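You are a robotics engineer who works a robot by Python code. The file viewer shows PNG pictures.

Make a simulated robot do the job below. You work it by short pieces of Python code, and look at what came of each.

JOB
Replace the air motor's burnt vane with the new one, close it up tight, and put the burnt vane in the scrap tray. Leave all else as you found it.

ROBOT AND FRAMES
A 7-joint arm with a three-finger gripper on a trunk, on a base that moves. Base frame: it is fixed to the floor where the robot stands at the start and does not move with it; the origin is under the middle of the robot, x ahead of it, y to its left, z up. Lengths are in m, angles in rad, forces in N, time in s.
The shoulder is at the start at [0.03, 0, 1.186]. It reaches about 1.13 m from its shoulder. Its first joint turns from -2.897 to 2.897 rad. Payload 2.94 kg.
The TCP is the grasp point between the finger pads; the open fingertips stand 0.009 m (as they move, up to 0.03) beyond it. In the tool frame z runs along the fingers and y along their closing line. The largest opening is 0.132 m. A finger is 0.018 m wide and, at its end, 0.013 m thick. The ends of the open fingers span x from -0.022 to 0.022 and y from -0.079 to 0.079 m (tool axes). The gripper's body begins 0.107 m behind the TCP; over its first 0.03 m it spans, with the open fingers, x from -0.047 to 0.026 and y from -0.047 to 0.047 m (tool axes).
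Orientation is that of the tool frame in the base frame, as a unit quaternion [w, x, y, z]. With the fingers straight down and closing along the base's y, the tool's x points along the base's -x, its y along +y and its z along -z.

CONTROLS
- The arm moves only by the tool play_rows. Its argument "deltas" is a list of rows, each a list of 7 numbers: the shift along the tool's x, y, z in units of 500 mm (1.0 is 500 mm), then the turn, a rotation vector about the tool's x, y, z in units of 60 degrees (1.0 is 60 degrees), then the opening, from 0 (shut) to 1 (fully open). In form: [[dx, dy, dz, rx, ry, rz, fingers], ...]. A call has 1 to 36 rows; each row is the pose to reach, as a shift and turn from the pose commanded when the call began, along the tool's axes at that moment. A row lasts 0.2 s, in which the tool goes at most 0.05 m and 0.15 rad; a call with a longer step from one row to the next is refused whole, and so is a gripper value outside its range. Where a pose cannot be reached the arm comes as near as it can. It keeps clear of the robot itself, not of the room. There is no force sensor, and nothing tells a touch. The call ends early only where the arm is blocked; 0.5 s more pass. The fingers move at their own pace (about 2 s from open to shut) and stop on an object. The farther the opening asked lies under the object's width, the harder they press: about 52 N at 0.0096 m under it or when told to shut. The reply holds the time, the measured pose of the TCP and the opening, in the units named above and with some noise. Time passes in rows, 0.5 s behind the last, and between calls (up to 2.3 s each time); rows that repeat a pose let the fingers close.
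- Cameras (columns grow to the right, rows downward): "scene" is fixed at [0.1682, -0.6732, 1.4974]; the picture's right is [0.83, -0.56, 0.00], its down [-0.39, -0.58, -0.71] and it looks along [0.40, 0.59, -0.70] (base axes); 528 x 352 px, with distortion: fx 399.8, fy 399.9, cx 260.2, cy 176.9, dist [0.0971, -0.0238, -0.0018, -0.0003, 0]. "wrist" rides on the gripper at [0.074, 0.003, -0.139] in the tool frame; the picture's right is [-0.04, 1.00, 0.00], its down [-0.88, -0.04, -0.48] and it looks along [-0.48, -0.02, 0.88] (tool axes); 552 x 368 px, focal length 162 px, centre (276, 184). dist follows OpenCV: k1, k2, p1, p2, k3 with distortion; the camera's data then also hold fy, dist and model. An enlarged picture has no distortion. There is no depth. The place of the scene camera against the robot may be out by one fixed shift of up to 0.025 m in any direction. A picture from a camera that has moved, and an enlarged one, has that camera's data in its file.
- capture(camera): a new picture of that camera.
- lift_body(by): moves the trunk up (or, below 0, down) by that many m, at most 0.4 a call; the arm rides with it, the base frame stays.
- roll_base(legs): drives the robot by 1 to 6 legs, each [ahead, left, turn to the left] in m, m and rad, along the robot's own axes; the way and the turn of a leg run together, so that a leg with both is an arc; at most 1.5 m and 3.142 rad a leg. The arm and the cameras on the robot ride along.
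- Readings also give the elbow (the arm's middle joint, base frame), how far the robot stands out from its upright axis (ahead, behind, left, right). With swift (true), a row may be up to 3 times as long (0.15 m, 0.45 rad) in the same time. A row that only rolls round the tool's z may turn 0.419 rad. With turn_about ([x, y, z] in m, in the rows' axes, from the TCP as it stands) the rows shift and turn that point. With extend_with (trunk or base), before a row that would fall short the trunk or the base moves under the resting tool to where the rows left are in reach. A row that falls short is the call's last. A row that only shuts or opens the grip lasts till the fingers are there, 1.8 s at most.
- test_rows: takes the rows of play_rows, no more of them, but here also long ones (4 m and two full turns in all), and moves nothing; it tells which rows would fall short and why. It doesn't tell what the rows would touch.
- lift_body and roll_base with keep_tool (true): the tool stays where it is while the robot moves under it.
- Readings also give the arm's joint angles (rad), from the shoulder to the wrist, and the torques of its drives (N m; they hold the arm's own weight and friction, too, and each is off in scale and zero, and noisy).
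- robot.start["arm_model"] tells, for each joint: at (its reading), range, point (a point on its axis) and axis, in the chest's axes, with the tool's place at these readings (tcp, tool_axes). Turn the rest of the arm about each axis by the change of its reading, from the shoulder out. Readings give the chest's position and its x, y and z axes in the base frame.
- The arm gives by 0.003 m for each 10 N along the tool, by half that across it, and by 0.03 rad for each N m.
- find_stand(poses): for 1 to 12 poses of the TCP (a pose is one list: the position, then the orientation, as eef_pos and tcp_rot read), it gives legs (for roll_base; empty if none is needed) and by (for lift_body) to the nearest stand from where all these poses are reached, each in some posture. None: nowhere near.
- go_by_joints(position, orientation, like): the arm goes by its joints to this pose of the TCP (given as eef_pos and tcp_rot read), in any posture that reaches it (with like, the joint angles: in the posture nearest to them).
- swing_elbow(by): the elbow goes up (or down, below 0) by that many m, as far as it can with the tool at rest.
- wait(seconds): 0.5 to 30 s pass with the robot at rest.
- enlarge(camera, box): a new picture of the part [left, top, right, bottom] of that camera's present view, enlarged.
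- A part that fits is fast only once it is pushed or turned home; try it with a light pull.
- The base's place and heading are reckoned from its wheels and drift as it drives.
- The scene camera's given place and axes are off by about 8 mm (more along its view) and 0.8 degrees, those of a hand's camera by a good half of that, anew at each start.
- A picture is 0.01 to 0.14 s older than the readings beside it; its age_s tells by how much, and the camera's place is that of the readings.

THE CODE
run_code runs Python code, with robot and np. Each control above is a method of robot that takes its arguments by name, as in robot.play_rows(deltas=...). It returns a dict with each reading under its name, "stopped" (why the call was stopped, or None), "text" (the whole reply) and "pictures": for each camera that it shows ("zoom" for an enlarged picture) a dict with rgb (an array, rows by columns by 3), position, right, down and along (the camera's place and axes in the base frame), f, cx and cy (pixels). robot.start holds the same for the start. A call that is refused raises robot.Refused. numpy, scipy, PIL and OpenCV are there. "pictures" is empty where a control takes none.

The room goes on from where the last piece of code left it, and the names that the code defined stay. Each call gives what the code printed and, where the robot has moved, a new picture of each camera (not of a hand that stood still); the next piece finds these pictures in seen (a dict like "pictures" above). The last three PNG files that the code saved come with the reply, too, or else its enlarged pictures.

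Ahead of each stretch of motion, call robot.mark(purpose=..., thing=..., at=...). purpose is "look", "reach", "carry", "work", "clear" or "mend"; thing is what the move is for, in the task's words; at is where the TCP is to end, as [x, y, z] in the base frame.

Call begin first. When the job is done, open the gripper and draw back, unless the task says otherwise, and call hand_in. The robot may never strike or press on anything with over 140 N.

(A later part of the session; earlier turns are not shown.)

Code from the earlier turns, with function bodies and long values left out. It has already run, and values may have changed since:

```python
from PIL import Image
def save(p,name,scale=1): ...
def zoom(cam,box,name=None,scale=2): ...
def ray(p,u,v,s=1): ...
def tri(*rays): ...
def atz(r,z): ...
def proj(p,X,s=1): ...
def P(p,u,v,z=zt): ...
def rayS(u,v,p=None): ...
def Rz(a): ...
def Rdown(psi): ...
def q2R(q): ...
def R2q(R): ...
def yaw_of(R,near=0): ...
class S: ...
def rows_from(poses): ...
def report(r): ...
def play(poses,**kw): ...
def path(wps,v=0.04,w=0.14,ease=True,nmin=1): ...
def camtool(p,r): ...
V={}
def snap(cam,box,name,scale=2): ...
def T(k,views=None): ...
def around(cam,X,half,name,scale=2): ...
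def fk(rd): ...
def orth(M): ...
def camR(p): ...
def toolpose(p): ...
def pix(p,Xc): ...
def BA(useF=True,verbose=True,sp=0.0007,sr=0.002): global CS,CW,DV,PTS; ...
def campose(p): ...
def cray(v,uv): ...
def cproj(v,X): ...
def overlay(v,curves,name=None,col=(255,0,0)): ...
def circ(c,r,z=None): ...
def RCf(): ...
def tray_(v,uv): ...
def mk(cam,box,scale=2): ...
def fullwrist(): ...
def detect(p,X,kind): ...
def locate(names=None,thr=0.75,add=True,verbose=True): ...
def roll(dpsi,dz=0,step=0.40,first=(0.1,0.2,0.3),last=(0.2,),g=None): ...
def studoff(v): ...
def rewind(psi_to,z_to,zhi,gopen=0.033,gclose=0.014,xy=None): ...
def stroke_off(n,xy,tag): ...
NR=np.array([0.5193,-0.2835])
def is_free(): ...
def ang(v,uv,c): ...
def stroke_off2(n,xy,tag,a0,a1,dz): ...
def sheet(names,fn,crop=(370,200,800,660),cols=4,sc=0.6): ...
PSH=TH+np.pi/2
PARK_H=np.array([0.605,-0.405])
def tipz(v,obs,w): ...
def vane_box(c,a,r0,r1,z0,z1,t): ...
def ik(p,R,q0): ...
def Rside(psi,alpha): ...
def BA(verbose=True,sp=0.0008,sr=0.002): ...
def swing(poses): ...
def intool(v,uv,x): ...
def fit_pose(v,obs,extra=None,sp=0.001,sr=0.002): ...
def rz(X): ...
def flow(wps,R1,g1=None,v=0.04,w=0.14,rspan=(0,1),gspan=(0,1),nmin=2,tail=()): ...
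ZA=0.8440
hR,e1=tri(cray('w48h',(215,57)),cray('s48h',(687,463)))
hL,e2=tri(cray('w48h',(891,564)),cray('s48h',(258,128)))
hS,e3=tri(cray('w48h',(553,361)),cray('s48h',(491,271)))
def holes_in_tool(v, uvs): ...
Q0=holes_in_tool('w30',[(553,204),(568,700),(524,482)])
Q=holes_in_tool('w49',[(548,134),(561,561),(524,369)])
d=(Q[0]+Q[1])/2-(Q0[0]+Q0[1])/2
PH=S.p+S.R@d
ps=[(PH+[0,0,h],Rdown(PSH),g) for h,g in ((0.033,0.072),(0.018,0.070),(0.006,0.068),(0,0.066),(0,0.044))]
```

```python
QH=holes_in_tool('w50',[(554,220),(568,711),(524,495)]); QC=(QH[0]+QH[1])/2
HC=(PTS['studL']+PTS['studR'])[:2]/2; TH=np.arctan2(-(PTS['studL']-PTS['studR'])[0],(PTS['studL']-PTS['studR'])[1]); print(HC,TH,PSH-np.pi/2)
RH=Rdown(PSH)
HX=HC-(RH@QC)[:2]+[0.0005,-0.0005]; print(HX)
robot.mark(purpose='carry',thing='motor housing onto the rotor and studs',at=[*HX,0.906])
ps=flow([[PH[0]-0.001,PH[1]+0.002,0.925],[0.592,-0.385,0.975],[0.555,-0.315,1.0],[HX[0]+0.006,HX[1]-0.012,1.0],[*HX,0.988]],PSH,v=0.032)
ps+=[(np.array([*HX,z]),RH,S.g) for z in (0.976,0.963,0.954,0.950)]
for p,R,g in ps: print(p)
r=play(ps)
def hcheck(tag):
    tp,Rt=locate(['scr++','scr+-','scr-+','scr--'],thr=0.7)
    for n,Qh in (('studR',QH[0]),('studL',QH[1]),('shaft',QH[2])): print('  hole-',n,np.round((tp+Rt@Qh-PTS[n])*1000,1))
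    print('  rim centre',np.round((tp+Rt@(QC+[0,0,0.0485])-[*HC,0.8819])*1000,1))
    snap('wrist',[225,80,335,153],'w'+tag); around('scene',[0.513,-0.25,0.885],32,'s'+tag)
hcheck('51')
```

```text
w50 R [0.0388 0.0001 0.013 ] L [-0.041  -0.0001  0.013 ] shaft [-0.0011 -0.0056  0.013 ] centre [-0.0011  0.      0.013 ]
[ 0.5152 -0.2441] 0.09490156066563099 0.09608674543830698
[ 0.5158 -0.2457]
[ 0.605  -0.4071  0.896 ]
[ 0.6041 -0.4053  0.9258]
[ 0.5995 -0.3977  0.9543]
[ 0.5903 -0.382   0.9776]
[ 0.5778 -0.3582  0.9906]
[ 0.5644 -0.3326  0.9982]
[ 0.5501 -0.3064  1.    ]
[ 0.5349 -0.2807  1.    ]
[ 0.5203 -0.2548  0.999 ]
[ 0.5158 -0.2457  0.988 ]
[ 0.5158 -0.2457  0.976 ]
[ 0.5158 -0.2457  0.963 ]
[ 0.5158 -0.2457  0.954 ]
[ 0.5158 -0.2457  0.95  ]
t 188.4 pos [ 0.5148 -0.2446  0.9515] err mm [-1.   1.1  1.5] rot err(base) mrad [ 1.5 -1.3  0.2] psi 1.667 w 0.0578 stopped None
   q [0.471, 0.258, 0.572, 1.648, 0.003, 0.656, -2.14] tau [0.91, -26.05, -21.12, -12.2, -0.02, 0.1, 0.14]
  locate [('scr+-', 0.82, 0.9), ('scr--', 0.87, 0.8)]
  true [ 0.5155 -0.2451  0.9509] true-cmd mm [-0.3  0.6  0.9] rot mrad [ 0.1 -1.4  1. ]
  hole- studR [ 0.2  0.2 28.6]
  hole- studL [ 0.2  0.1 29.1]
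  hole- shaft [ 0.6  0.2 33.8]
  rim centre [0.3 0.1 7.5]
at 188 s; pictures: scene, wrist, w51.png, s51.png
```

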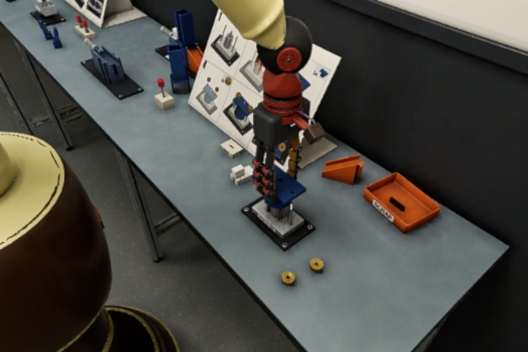

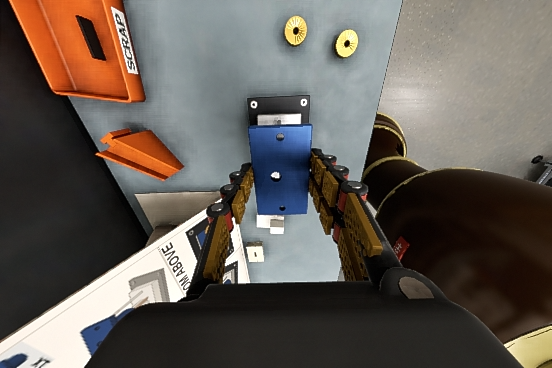

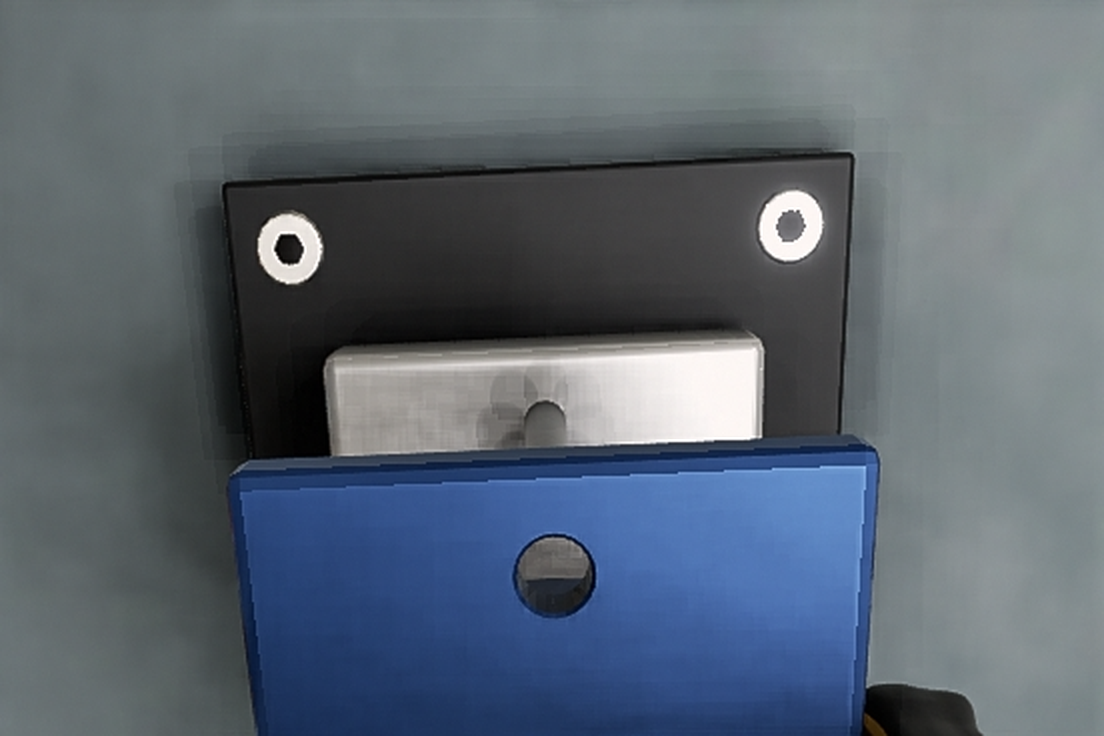

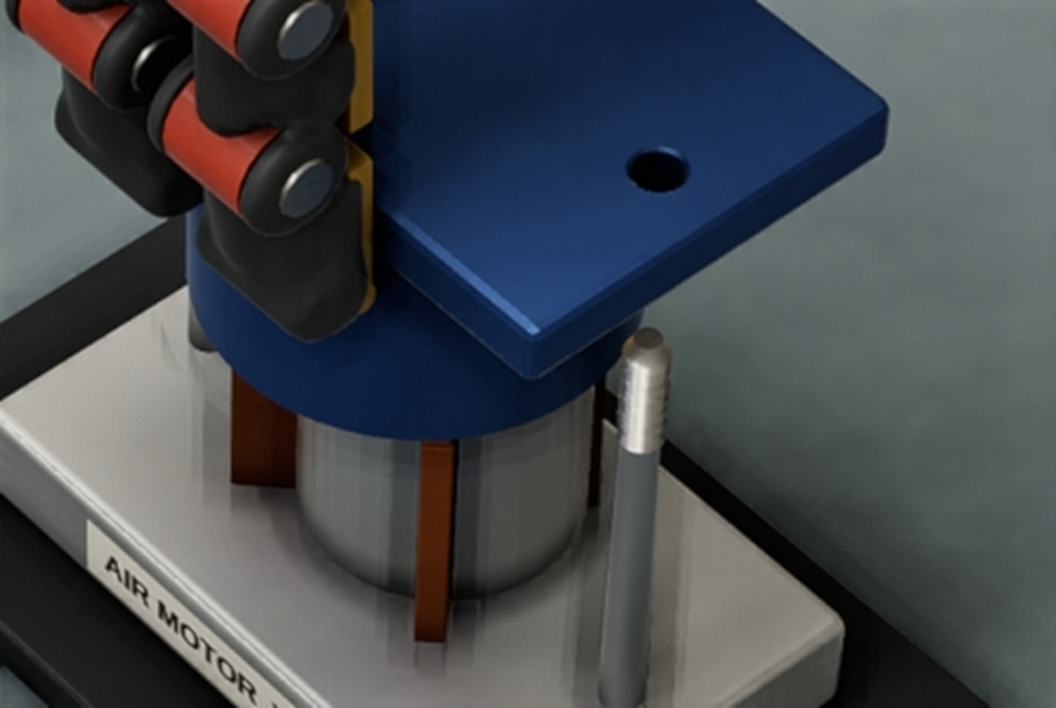

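```python
HX=HX+[-0.0002,0]
r=play([(np.array([*HX,z]),RH,S.g) for z in (0.947,0.944,0.9415,0.939,0.937)])
hcheck('52')
```

```text
t 189.6 pos [ 0.5145 -0.2442  0.9376] err mm [-1.1  1.5  0.6] rot err(base) mrad [ 1.5 -1.3  0.2] psi 1.667 w 0.0578 stopped None
   q [0.471, 0.278, 0.583, 1.642, 0.003, 0.634, -2.14] tau [1.06, -25.49, -21.38, -12.5, -0.01, 0.04, 0.23]
  locate [('scr+-', 0.82, 0.5), ('scr--', 0.85, 0.5)]
  true [ 0.515  -0.2454  0.9375] true-cmd mm [-0.6  0.3  0.5] rot mrad [ 0.2 -0.6  0.6]
  hole- studR [-0.3 -0.1 15.2]
  hole- studL [-0.3 -0.2 15.8]
  hole- shaft [ 0.1 -0.1 20.4]
  rim centre [-0.3 -0.2 -5.8]
at 190 s; pictures: scene, wrist, w52.png, s52.png
```

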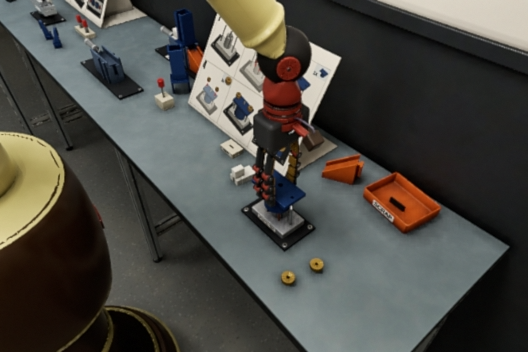

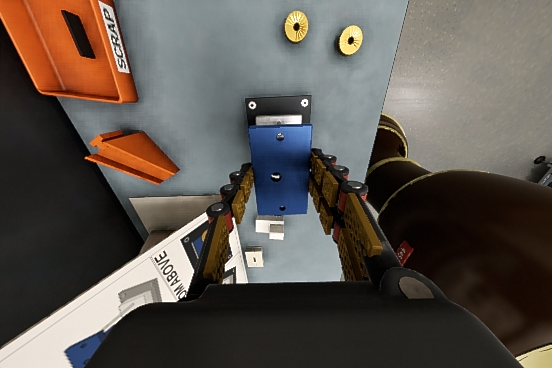

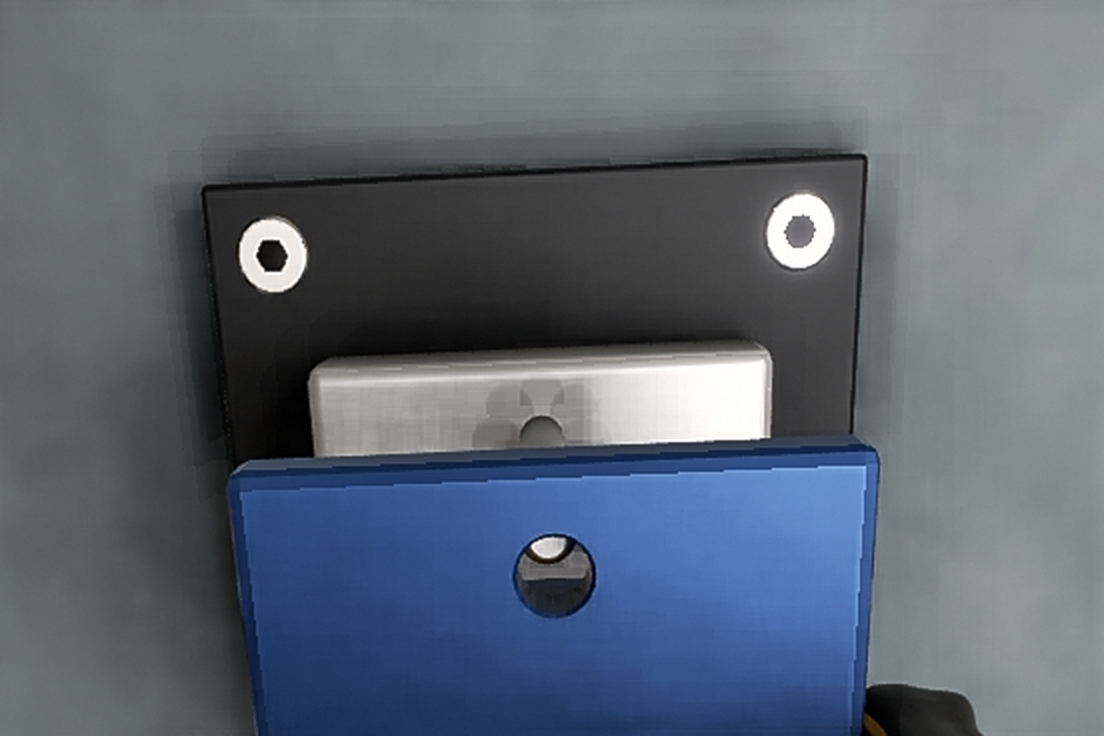

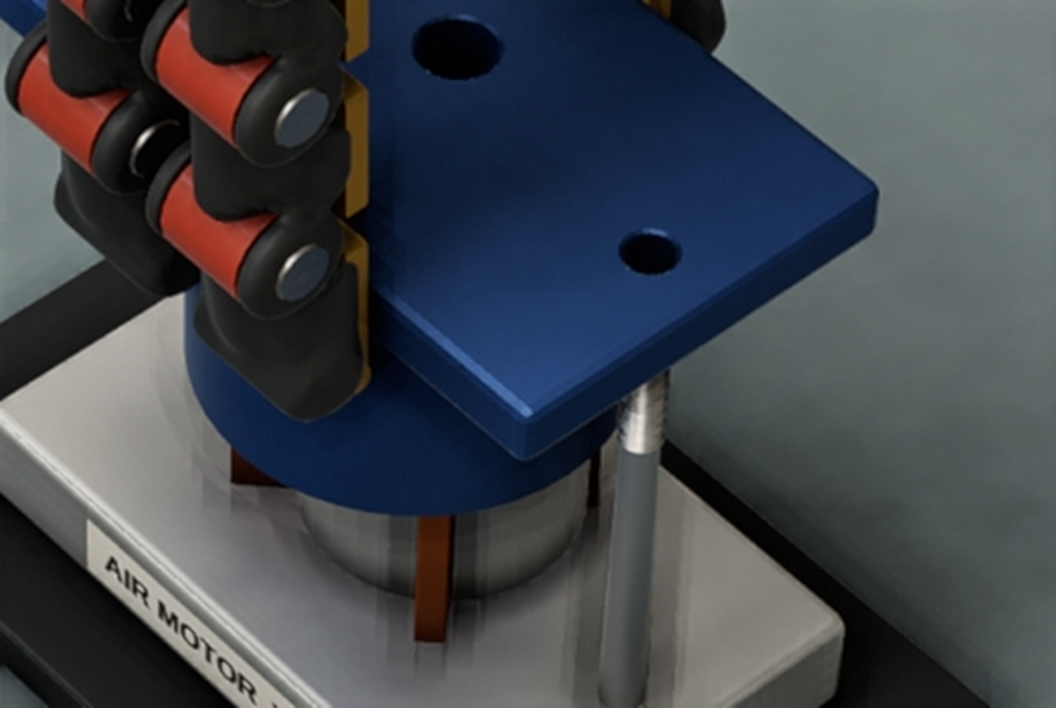

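```python
HX=HX+[0.0002,0.0001]
r=play([(np.array([*HX,z]),RH,S.g) for z in (0.934,0.930,0.927,0.924,0.921)])
hcheck('53')
```

```text
t 190.9 pos [ 0.5145 -0.2462  0.9233] err mm [-1.3 -0.6  2.3] rot err(base) mrad [ 0.1 -2.8  0.2] psi 1.667 w 0.0578 stopped None
   q [0.473, 0.295, 0.597, 1.637, 0.005, 0.604, -2.143] tau [0.26, -24.53, -20.24, -10.88, -0.24, 0.55, 0.27]
  locate [('scr+-', 0.81, 0.9), ('scr--', 0.86, 0.7)]
  true [ 0.515  -0.2457  0.9225] true-cmd mm [-0.8 -0.1  1.5] rot mrad [-0.4 -2.3  0.8]
  hole- studR [-0.3 -0.5  0.2]
  hole- studL [-0.3 -0.5  0.7]
  hole- shaft [ 0.1 -0.5  5.4]
  rim centre [ -0.2  -0.5 -20.9]
at 191 s; pictures: scene, wrist, w53.png, s53.png
```

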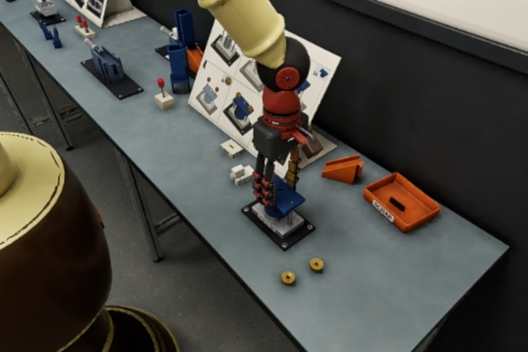

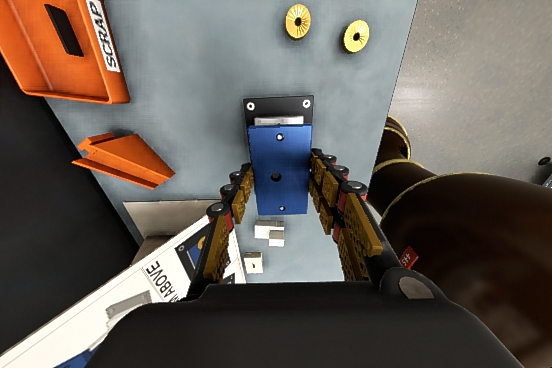

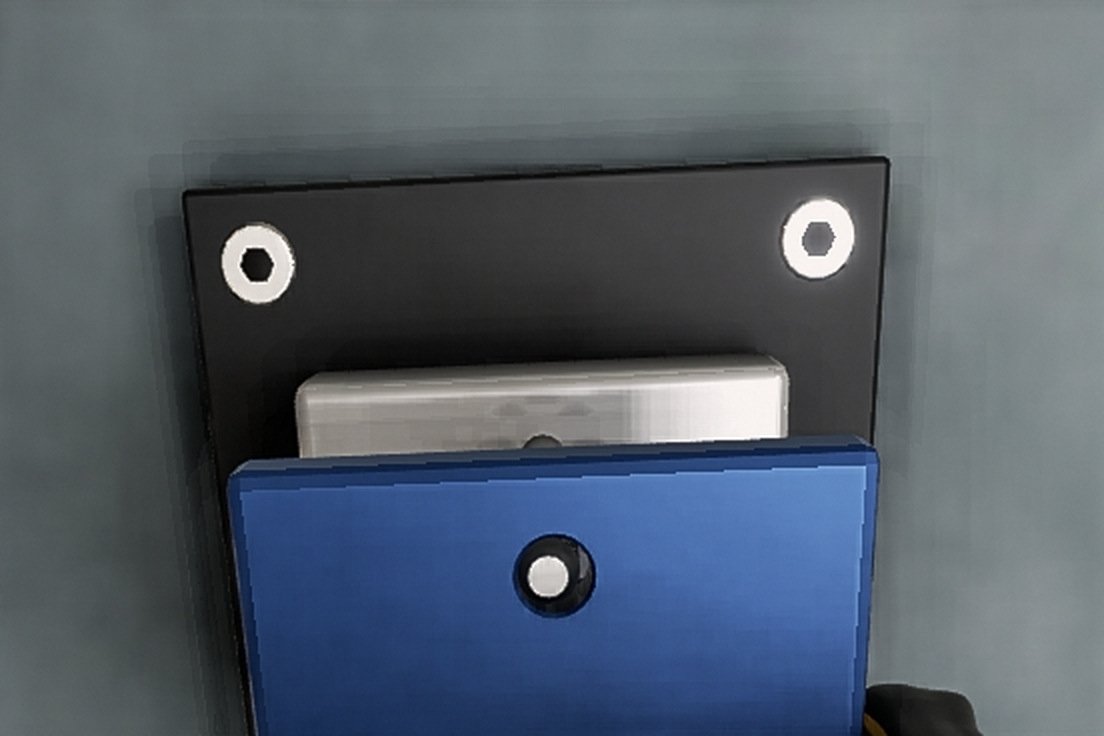

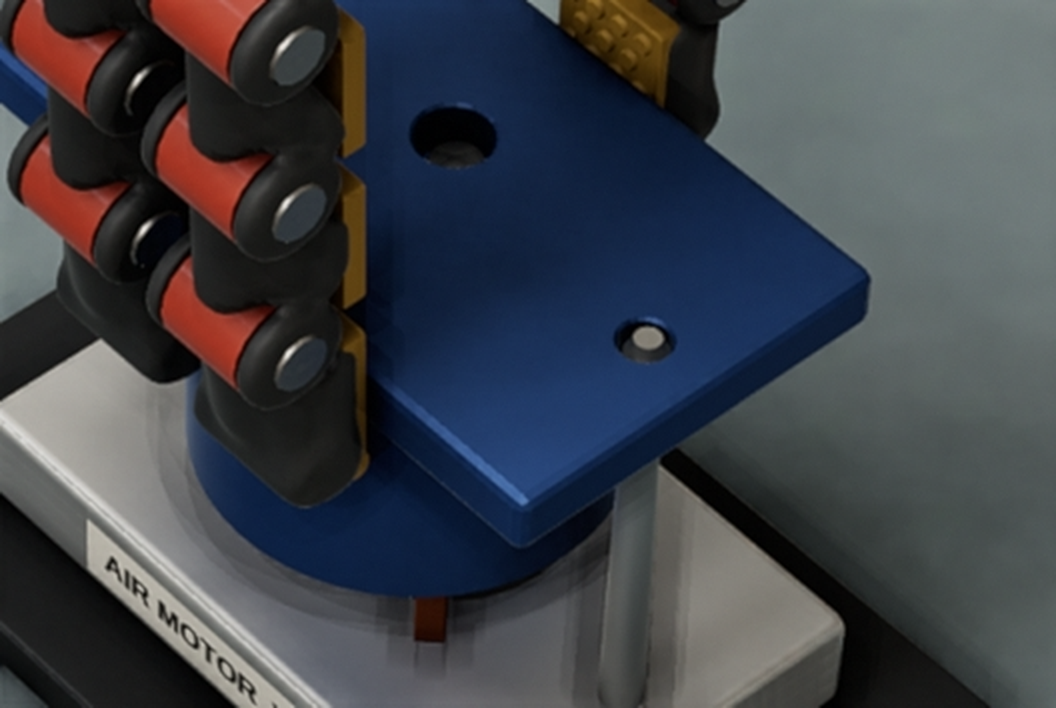

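```python
HX=HX+[0.0004,0.0003]
r=play([(np.array([*HX,z]),RH,S.g) for z in (0.919,0.915,0.911,0.907,0.9040)])
hcheck('54')
around('scene',[*HC,0.87],45,'s54b');
a=np.array(Image.open('s29.png')); print(V['s29']['cx'],V['s54b']['cx'],V['s29']['cy'],V['s54b']['cy'])
```

```text
t 192.1 pos [ 0.5147 -0.2455  0.9062] err mm [-1.5 -0.2  2.2] rot err(base) mrad [ 0.1 -2.8  0.2] psi 1.667 w 0.0578 stopped None
   q [0.471, 0.319, 0.609, 1.627, 0.005, 0.578, -2.142] tau [-0.29, -24.4, -19.33, -10.11, -0.2, 0.8, 0.26]
  locate [('scr+-', 0.81, 0.6), ('scr--', 0.86, 0.6)]
  true [ 0.515  -0.2453  0.9056] true-cmd mm [-1.2  0.   1.6] rot mrad [ 0.1 -1.   1.3]
  hole- studR [ -0.3  -0.1 -16.7]
  hole- studL [ -0.3  -0.1 -16.1]
  hole- shaft [  0.1  -0.1 -11.4]
  rim centre [ -0.2  -0.1 -37.7]
128.0 126.8 6.3 6.2
at 192 s; pictures: scene, wrist, w54.png, s54.png, s54b.png
```

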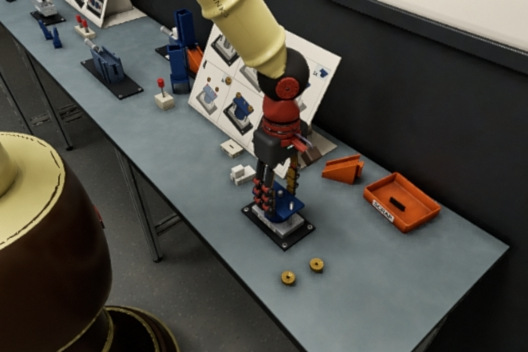

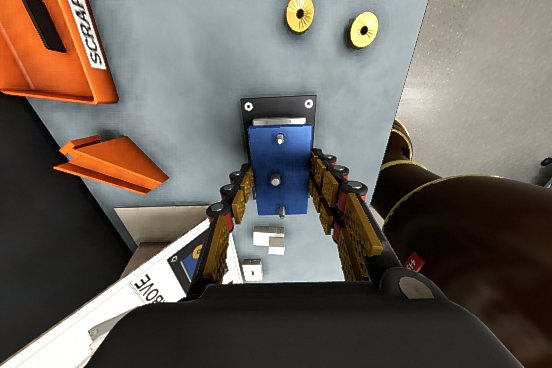

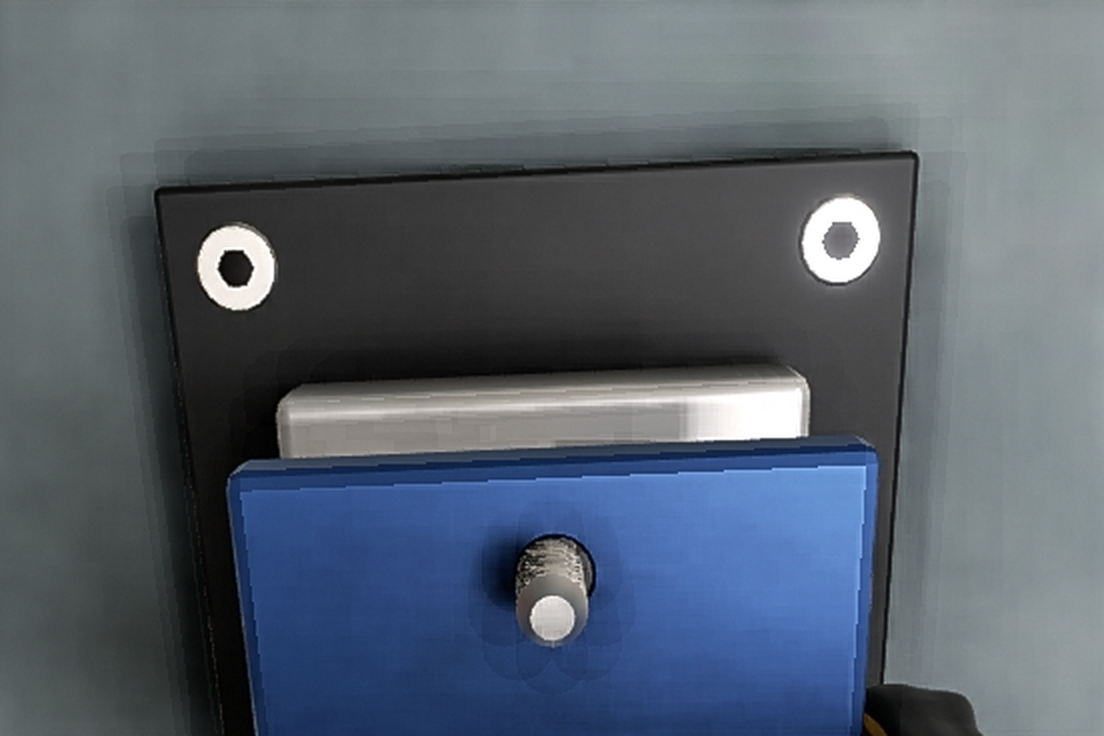

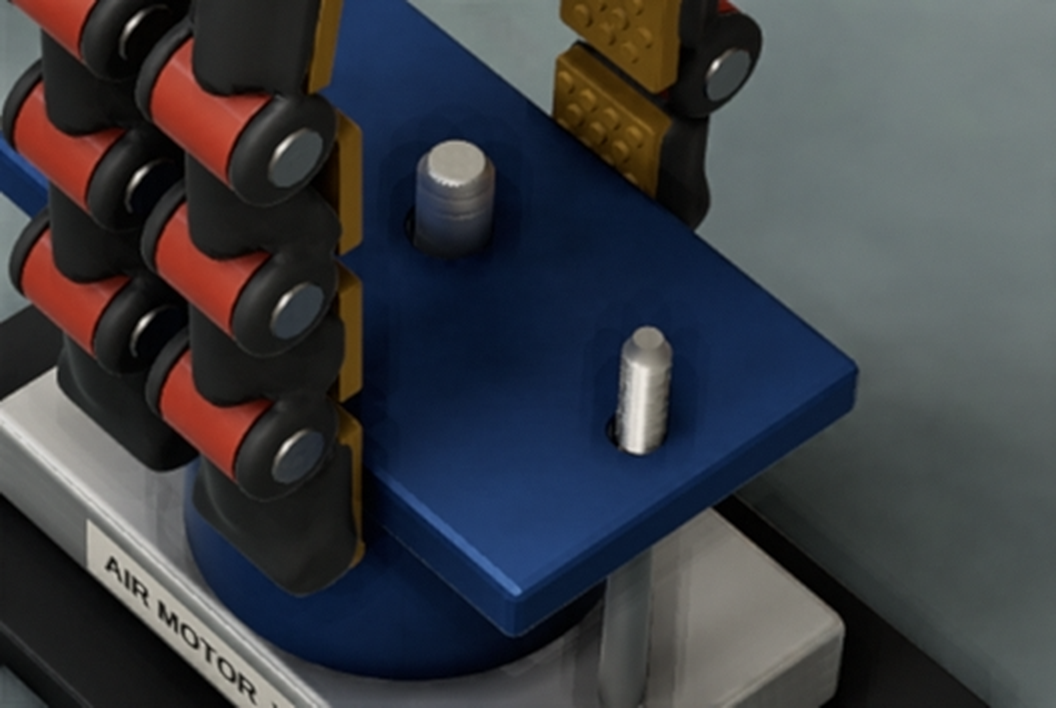

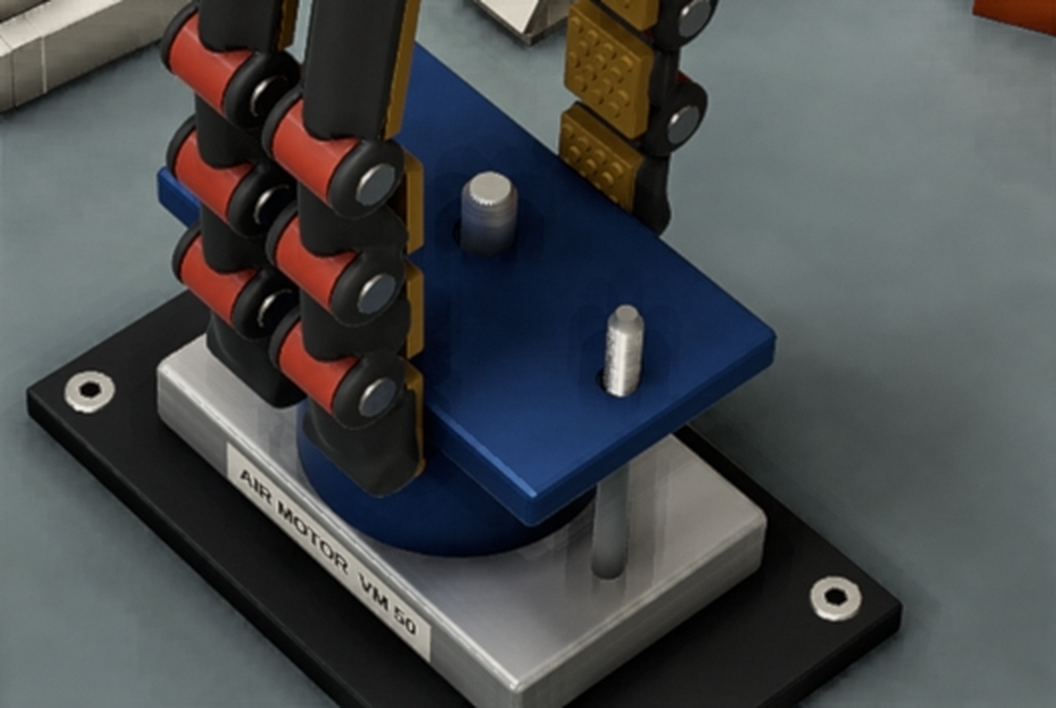

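```python
nR,e1=tri(cray('w27',(265,200)),cray('s28n',(653,226))); nL,e2=tri(cray('w27',(671,376)),cray('s28n',(274,398))); print(nR,e1,nL,e2)
robot.mark(purpose='clear',thing='motor housing, seated',at=[*HX,0.95])
r=play([(np.array([*HX,0.905]),RH,S.g),(np.array([*HX,0.905]),RH,0.070),(np.array([*HX,0.914]),RH,0.072),(np.array([*HX,0.934]),RH,0.072),(np.array([HX[0],HX[1]-0.004,0.952]),RH,0.072)])
around('scene',[*HC,0.87],45,'s55');
GR=np.array([nR[0]+0.0006,nR[1]-0.0002,0.8503])
robot.mark(purpose='reach',thing='near thumb nut on the table',at=list(GR))
ps=flow([[0.511,-0.30,0.962],[0.506,-0.365,0.935],GR+[0,0,0.028]],1.95,g1=0.036,v=0.035,gspan=(0.15,0.9))
r=play(ps)
snap('wrist',[225,125,335,198],'w56');
```

```text
[ 0.506  -0.3848  0.8332] [0.0006, 0.0006] [ 0.4432 -0.3757  0.8322] [0.0004, 0.0004]
t 194.5 pos [ 0.5139 -0.2501  0.9519] err mm [-2.3 -0.8 -0.1] rot err(base) mrad [ 1.8 -7.   0.2] psi 1.667 w 0.072 stopped None
   q [0.478, 0.26, 0.572, 1.642, 0.007, 0.658, -2.15] tau [0.29, -24.04, -20.26, -11.92, -0.08, 0.21, 0.32]
t 196.9 pos [ 0.5062 -0.386   0.8795] err mm [-0.4 -1.   1.2] rot err(base) mrad [-2.8 -0.5  3.4] psi 1.950 w 0.0351 stopped None
   q [0.681, 0.504, 0.557, 1.429, -0.002, 0.642, -2.632] tau [0.75, -28.66, -21.3, -11.82, -0.03, 0.28, 0.28]
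at 197 s; pictures: scene, wrist, s55.png, w56.png
```

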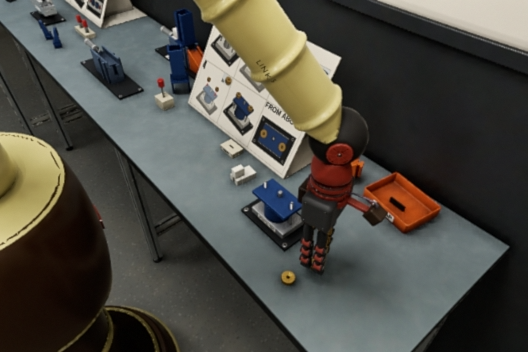

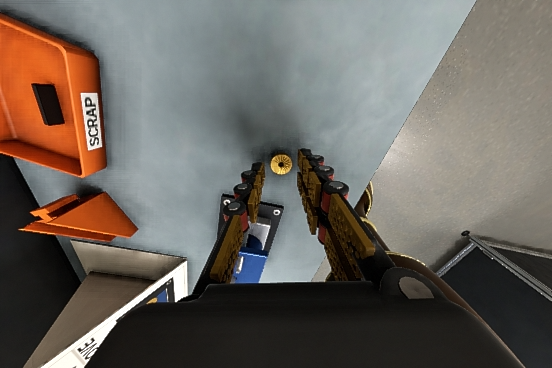

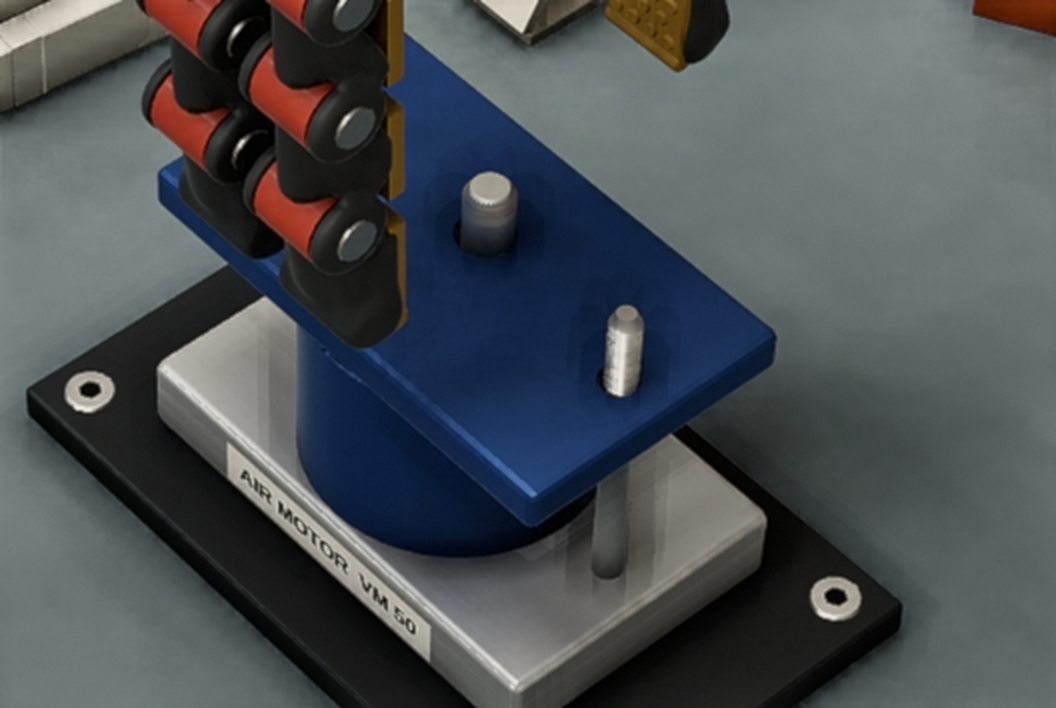

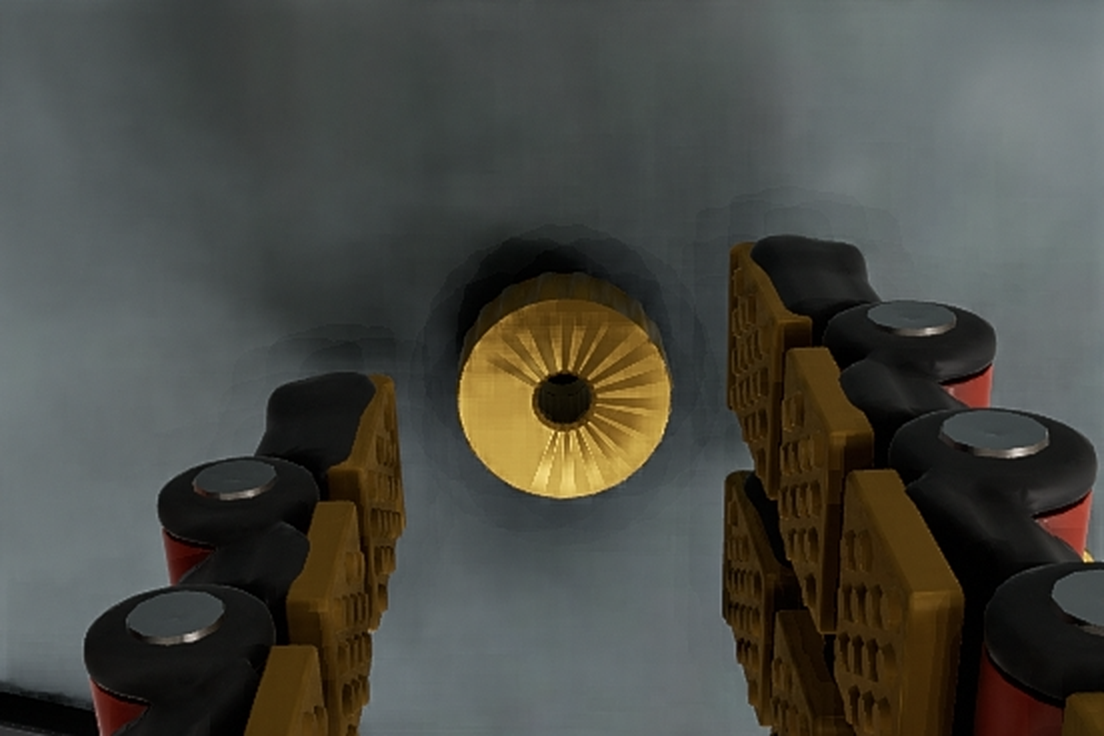

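```python
def nut_in_tool(v,left,right,centre):
    from scipy.optimize import brentq
    a,b=tray_(v,left),tray_(v,right)
    z=brentq(lambda z:np.linalg.norm(atz(a,z)-atz(b,z))-NUTD,-0.03,0.12); return atz(tray_(v,centre),z)
# calibrate the nut's width on the first grip (top 0.016 under the TCP)
NUTD=np.linalg.norm(atz(tray_('w21',(458,412)),0.9464-0.9068)-atz(tray_('w21',(676,412)),0.9464-0.9068)); print(NUTD)
n=nut_in_tool('w56',(459,400),(668,400),(563,401)); print(n, atz(tray_('w56',(563,401)),0.8793-0.8335))
n=atz(tray_('w56',(563,401)),0.8793-0.8335)
GR=np.array([*(S.p+S.R@n)[:2],0.8503]); print(GR)
R_=S.R
r=play([(GR+[0,0,0.018],R_,0.034),(GR+[0,0,0.006],R_,0.034),(GR,R_,0.034),(GR,R_,0.014)])
snap('wrist',[245,145,315,192],'w57');
```

```text
0.02521486896558903
[-0.002   0.0005  0.0478] [-0.0012  0.0004  0.0458]
[ 0.5057 -0.3841  0.8503]
t 198.9 pos [ 0.5072 -0.3856  0.8522] err mm [ 1.5 -1.5  1.9] rot err(base) mrad [0.  0.  3.4] psi 1.950 w 0.0238 stopped None
   q [0.681, 0.546, 0.572, 1.412, 0.0, 0.606, -2.634] tau [0.26, -30.04, -21.38, -10.97, 0.06, 0.09, 0.16]
at 199 s; pictures: scene, wrist, w57.png
```

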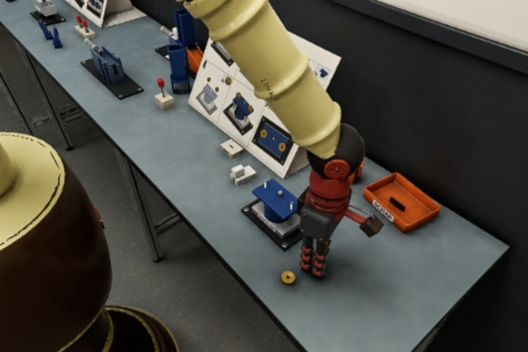

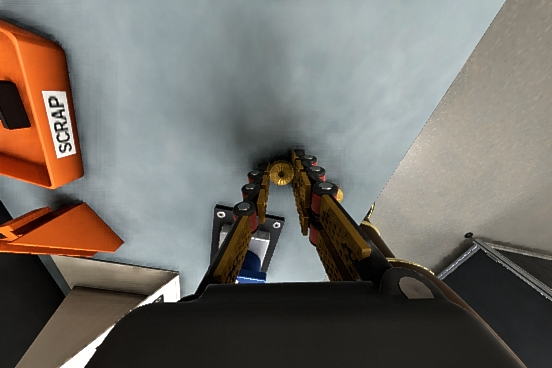

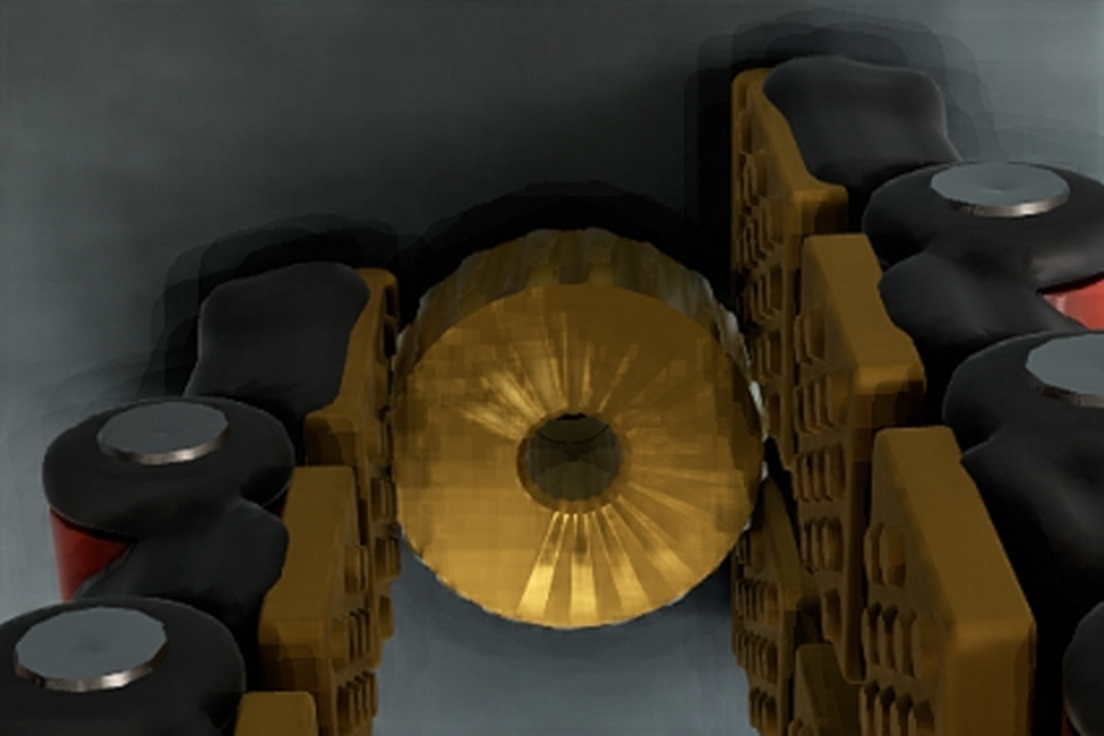

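```python
NT=atz(tray_('w57',(571,460)),0.0176); print(NT,nut_in_tool('w57',(388,458),(760,458),(571,460)))
sR=PTS['studR']
XY=sR[:2]-(Rdown(2.15)@NT)[:2]+[0.0004,-0.0002]
robot.mark(purpose='carry',thing='near thumb nut onto its stud',at=[*XY,0.929])
ps=flow([GR+[0,0.002,0.05],[0.511,-0.345,0.945],[XY[0]-0.001,XY[1]-0.008,0.957],[*XY,0.952]],2.15,v=0.03)+[(np.array([*XY,0.946]),Rdown(2.15),S.g)]
r=play(ps)
def ncheck(tag,stud,NT):
    tp,Rt=locate(['scr++','scr+-','scr-+','scr--','shaft']+[k for k in ('studL','studR') if k!=stud and not ON.get(k)],thr=0.7)
    print('  nut bottom - stud tip',np.round((tp+Rt@(NT+[0,0,0.0147])-PTS[stud])*1000,1))
    snap('wrist',[245,145,315,192],'w'+tag); around('scene',PTS[stud]+[0,0,0.0],24,'s'+tag)
ON={}
ncheck('58','studR',NT)
```

```text
[-0.0006 -0.      0.0176] [-0.0019 -0.      0.0203]
t 201.0 pos [ 0.5184 -0.2843  0.9449] err mm [-1.3  0.3 -1.1] rot err(base) mrad [ 0.8 -2.7  3.4] psi 2.150 w 0.0238 stopped None
   q [0.531, 0.311, 0.564, 1.583, 0.002, 0.677, -2.684] tau [0.2, -25.69, -20.61, -12.45, -0.18, 0.15, 0.28]
  locate [('scr++', 0.75, 1.1), ('scr+-', 0.77, 1.0), ('scr--', 0.86, 0.4)]
  true [ 0.5187 -0.2855  0.945 ] true-cmd mm [-0.9 -0.9 -1. ] rot mrad [-1.3 -1.5  0.8]
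  nut bottom - stud tip [-0.5 -1.2  3.4]
at 201 s; pictures: scene, wrist, w58.png, s58.png
```

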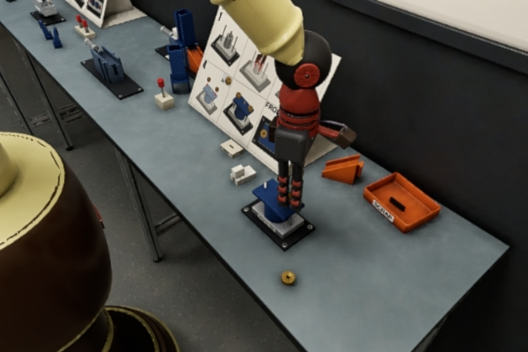

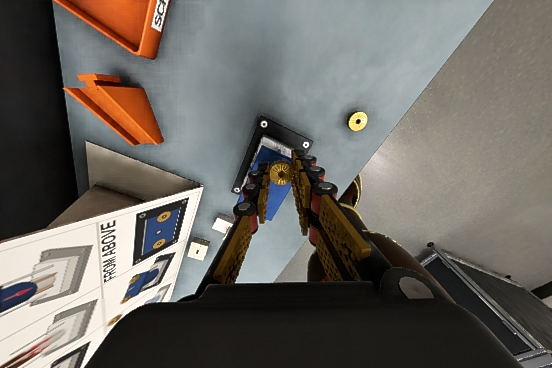

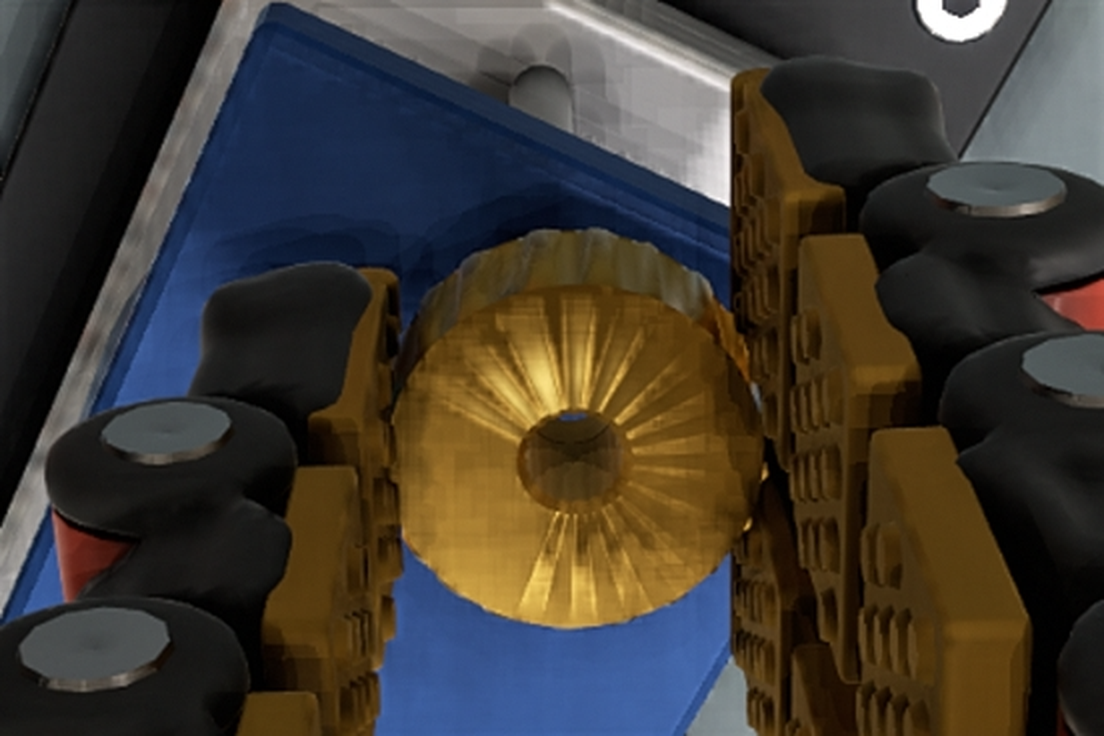

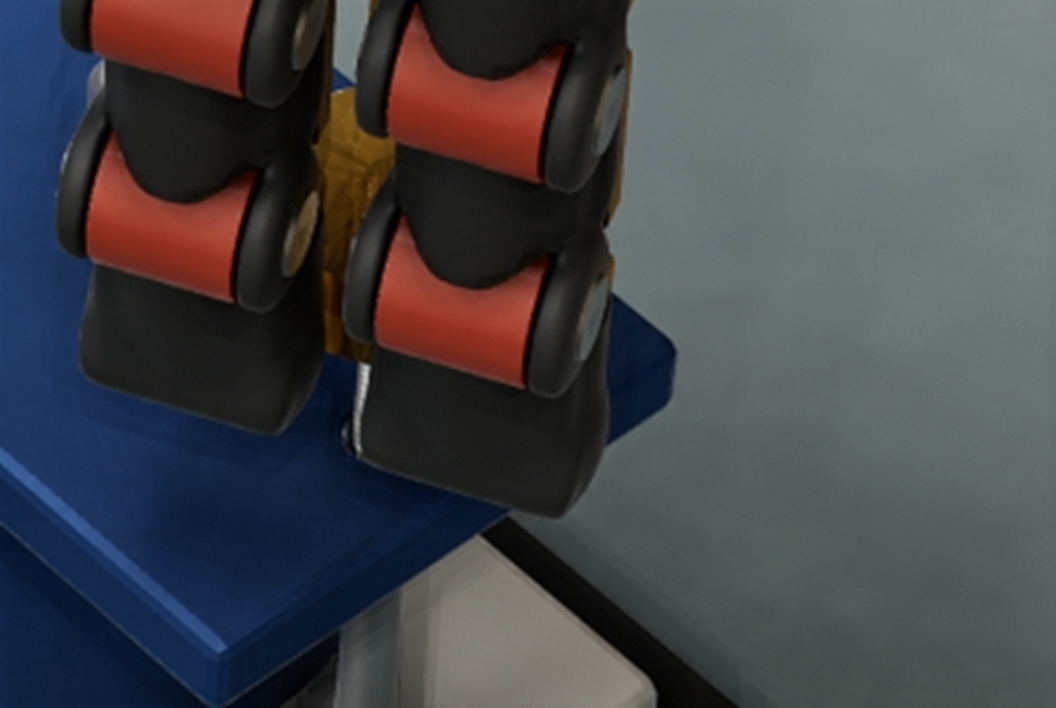

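```python
XY=XY+[0.0004,0.0010]
r=play([(np.array([*XY,z]),Rdown(a),S.g) for z,a in ((0.9445,2.17),(0.9415,2.21),(0.938,2.25),(0.9345,2.30),(0.9315,2.35),(0.9288,2.39))])
ncheck('59','studR',NT)
```

```text
t 202.6 pos [ 0.52   -0.2847  0.9294] err mm [-0.1 -1.1  0.6] rot err(base) mrad [-2.3  5.2 -8.3] psi 2.390 w 0.0238 stopped None
   q [0.525, 0.337, 0.572, 1.571, -0.005, 0.661, -2.902] tau [-1.23, -24.58, -21.05, -12.3, 0.38, -0.27, 0.02]
  locate [('scr++', 0.75, 0.2), ('scr+-', 0.77, 0.6), ('scr--', 0.87, 1.0)]
  true [ 0.5197 -0.284   0.9301] true-cmd mm [-0.4 -0.4  1.3] rot mrad [-2.   4.1 -5.6]
  nut bottom - stud tip [  0.2   0.2 -11.6]
at 203 s; pictures: scene, wrist, w59.png, s59.png
```

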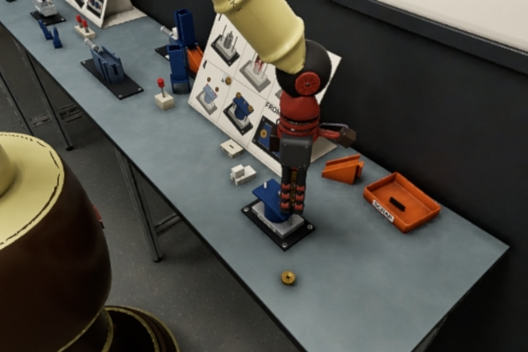

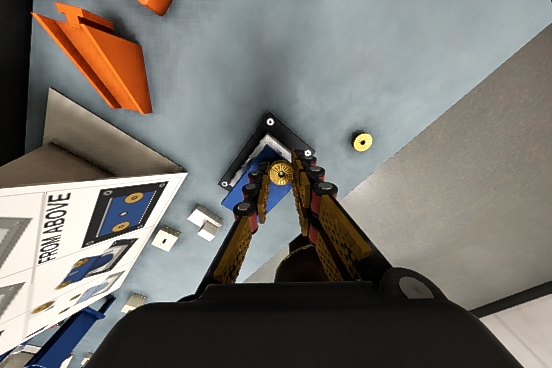

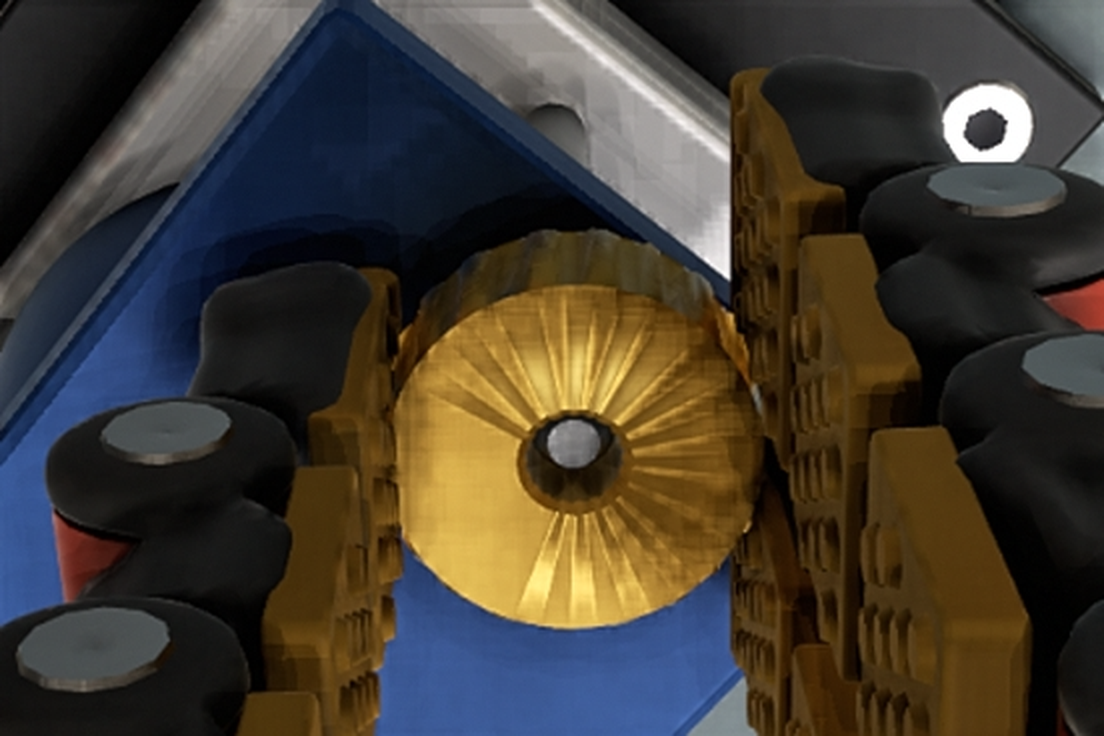

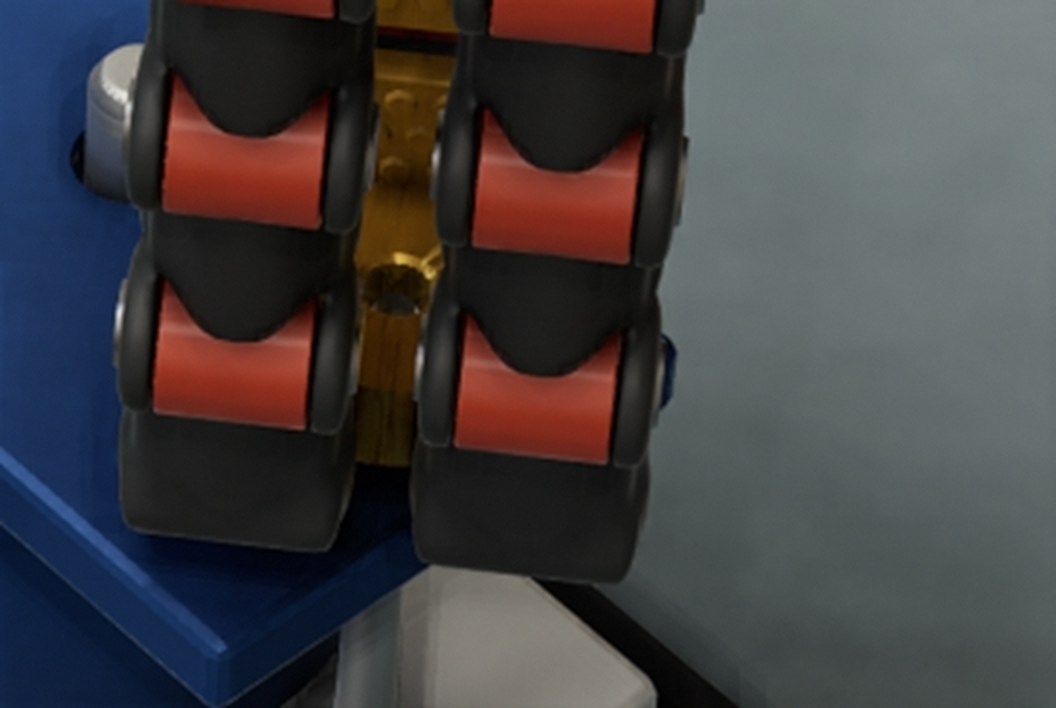

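```python
def roll_c(dpsi,xy,NT,dz=0,step=0.40,first=(0.1,0.2,0.3),last=(0.2,),g=None):
    sg=np.sign(dpsi); rest=abs(dpsi)-sum(first)-sum(last); n=max(1,int(np.ceil(rest/step)))
    st=np.array(list(first)+[rest/n]*n+list(last)); c=np.cumsum(st); out=[]
    for a in c:
        R=Rdown(S.psi+sg*a); out.append((np.array([*(xy-(R@NT)[:2]),S.p[2]+dz*a/c[-1]]),R,S.g if g is None else g))
    return out
robot.mark(purpose='work',thing='screw the near thumb nut on',at=[*NR,0.928])
r=play(roll_c(-1.5,NR,NT*[1,1,0],dz=-0.0002,step=0.3,first=(0.08,0.14,0.2)))
ON_T={'R':1.5}
ncheck('60','studR',NT)
```

```text
t 204.4 pos [ 0.5194 -0.284   0.9303] err mm [ 0.5 -0.   1.7] rot err(base) mrad [-4.4  4.6  6. ] psi 0.890 w 0.0238 stopped None
   q [0.525, 0.332, 0.578, 1.573, -0.009, 0.658, -1.414] tau [-2.09, -25.44, -20.4, -11.77, 0.48, -0.11, 0.34]
  locate [('scr+-', 0.8, 0.8), ('scr-+', 0.73, 1.8), ('scr--', 0.88, 2.0)]
  true [ 0.5187 -0.2846  0.9301] true-cmd mm [-0.2 -0.6  1.5] rot mrad [-2.3  4.   9.5]
  nut bottom - stud tip [  0.   -0.3 -11.5]
at 204 s; pictures: scene, wrist, w60.png, s60.png
```

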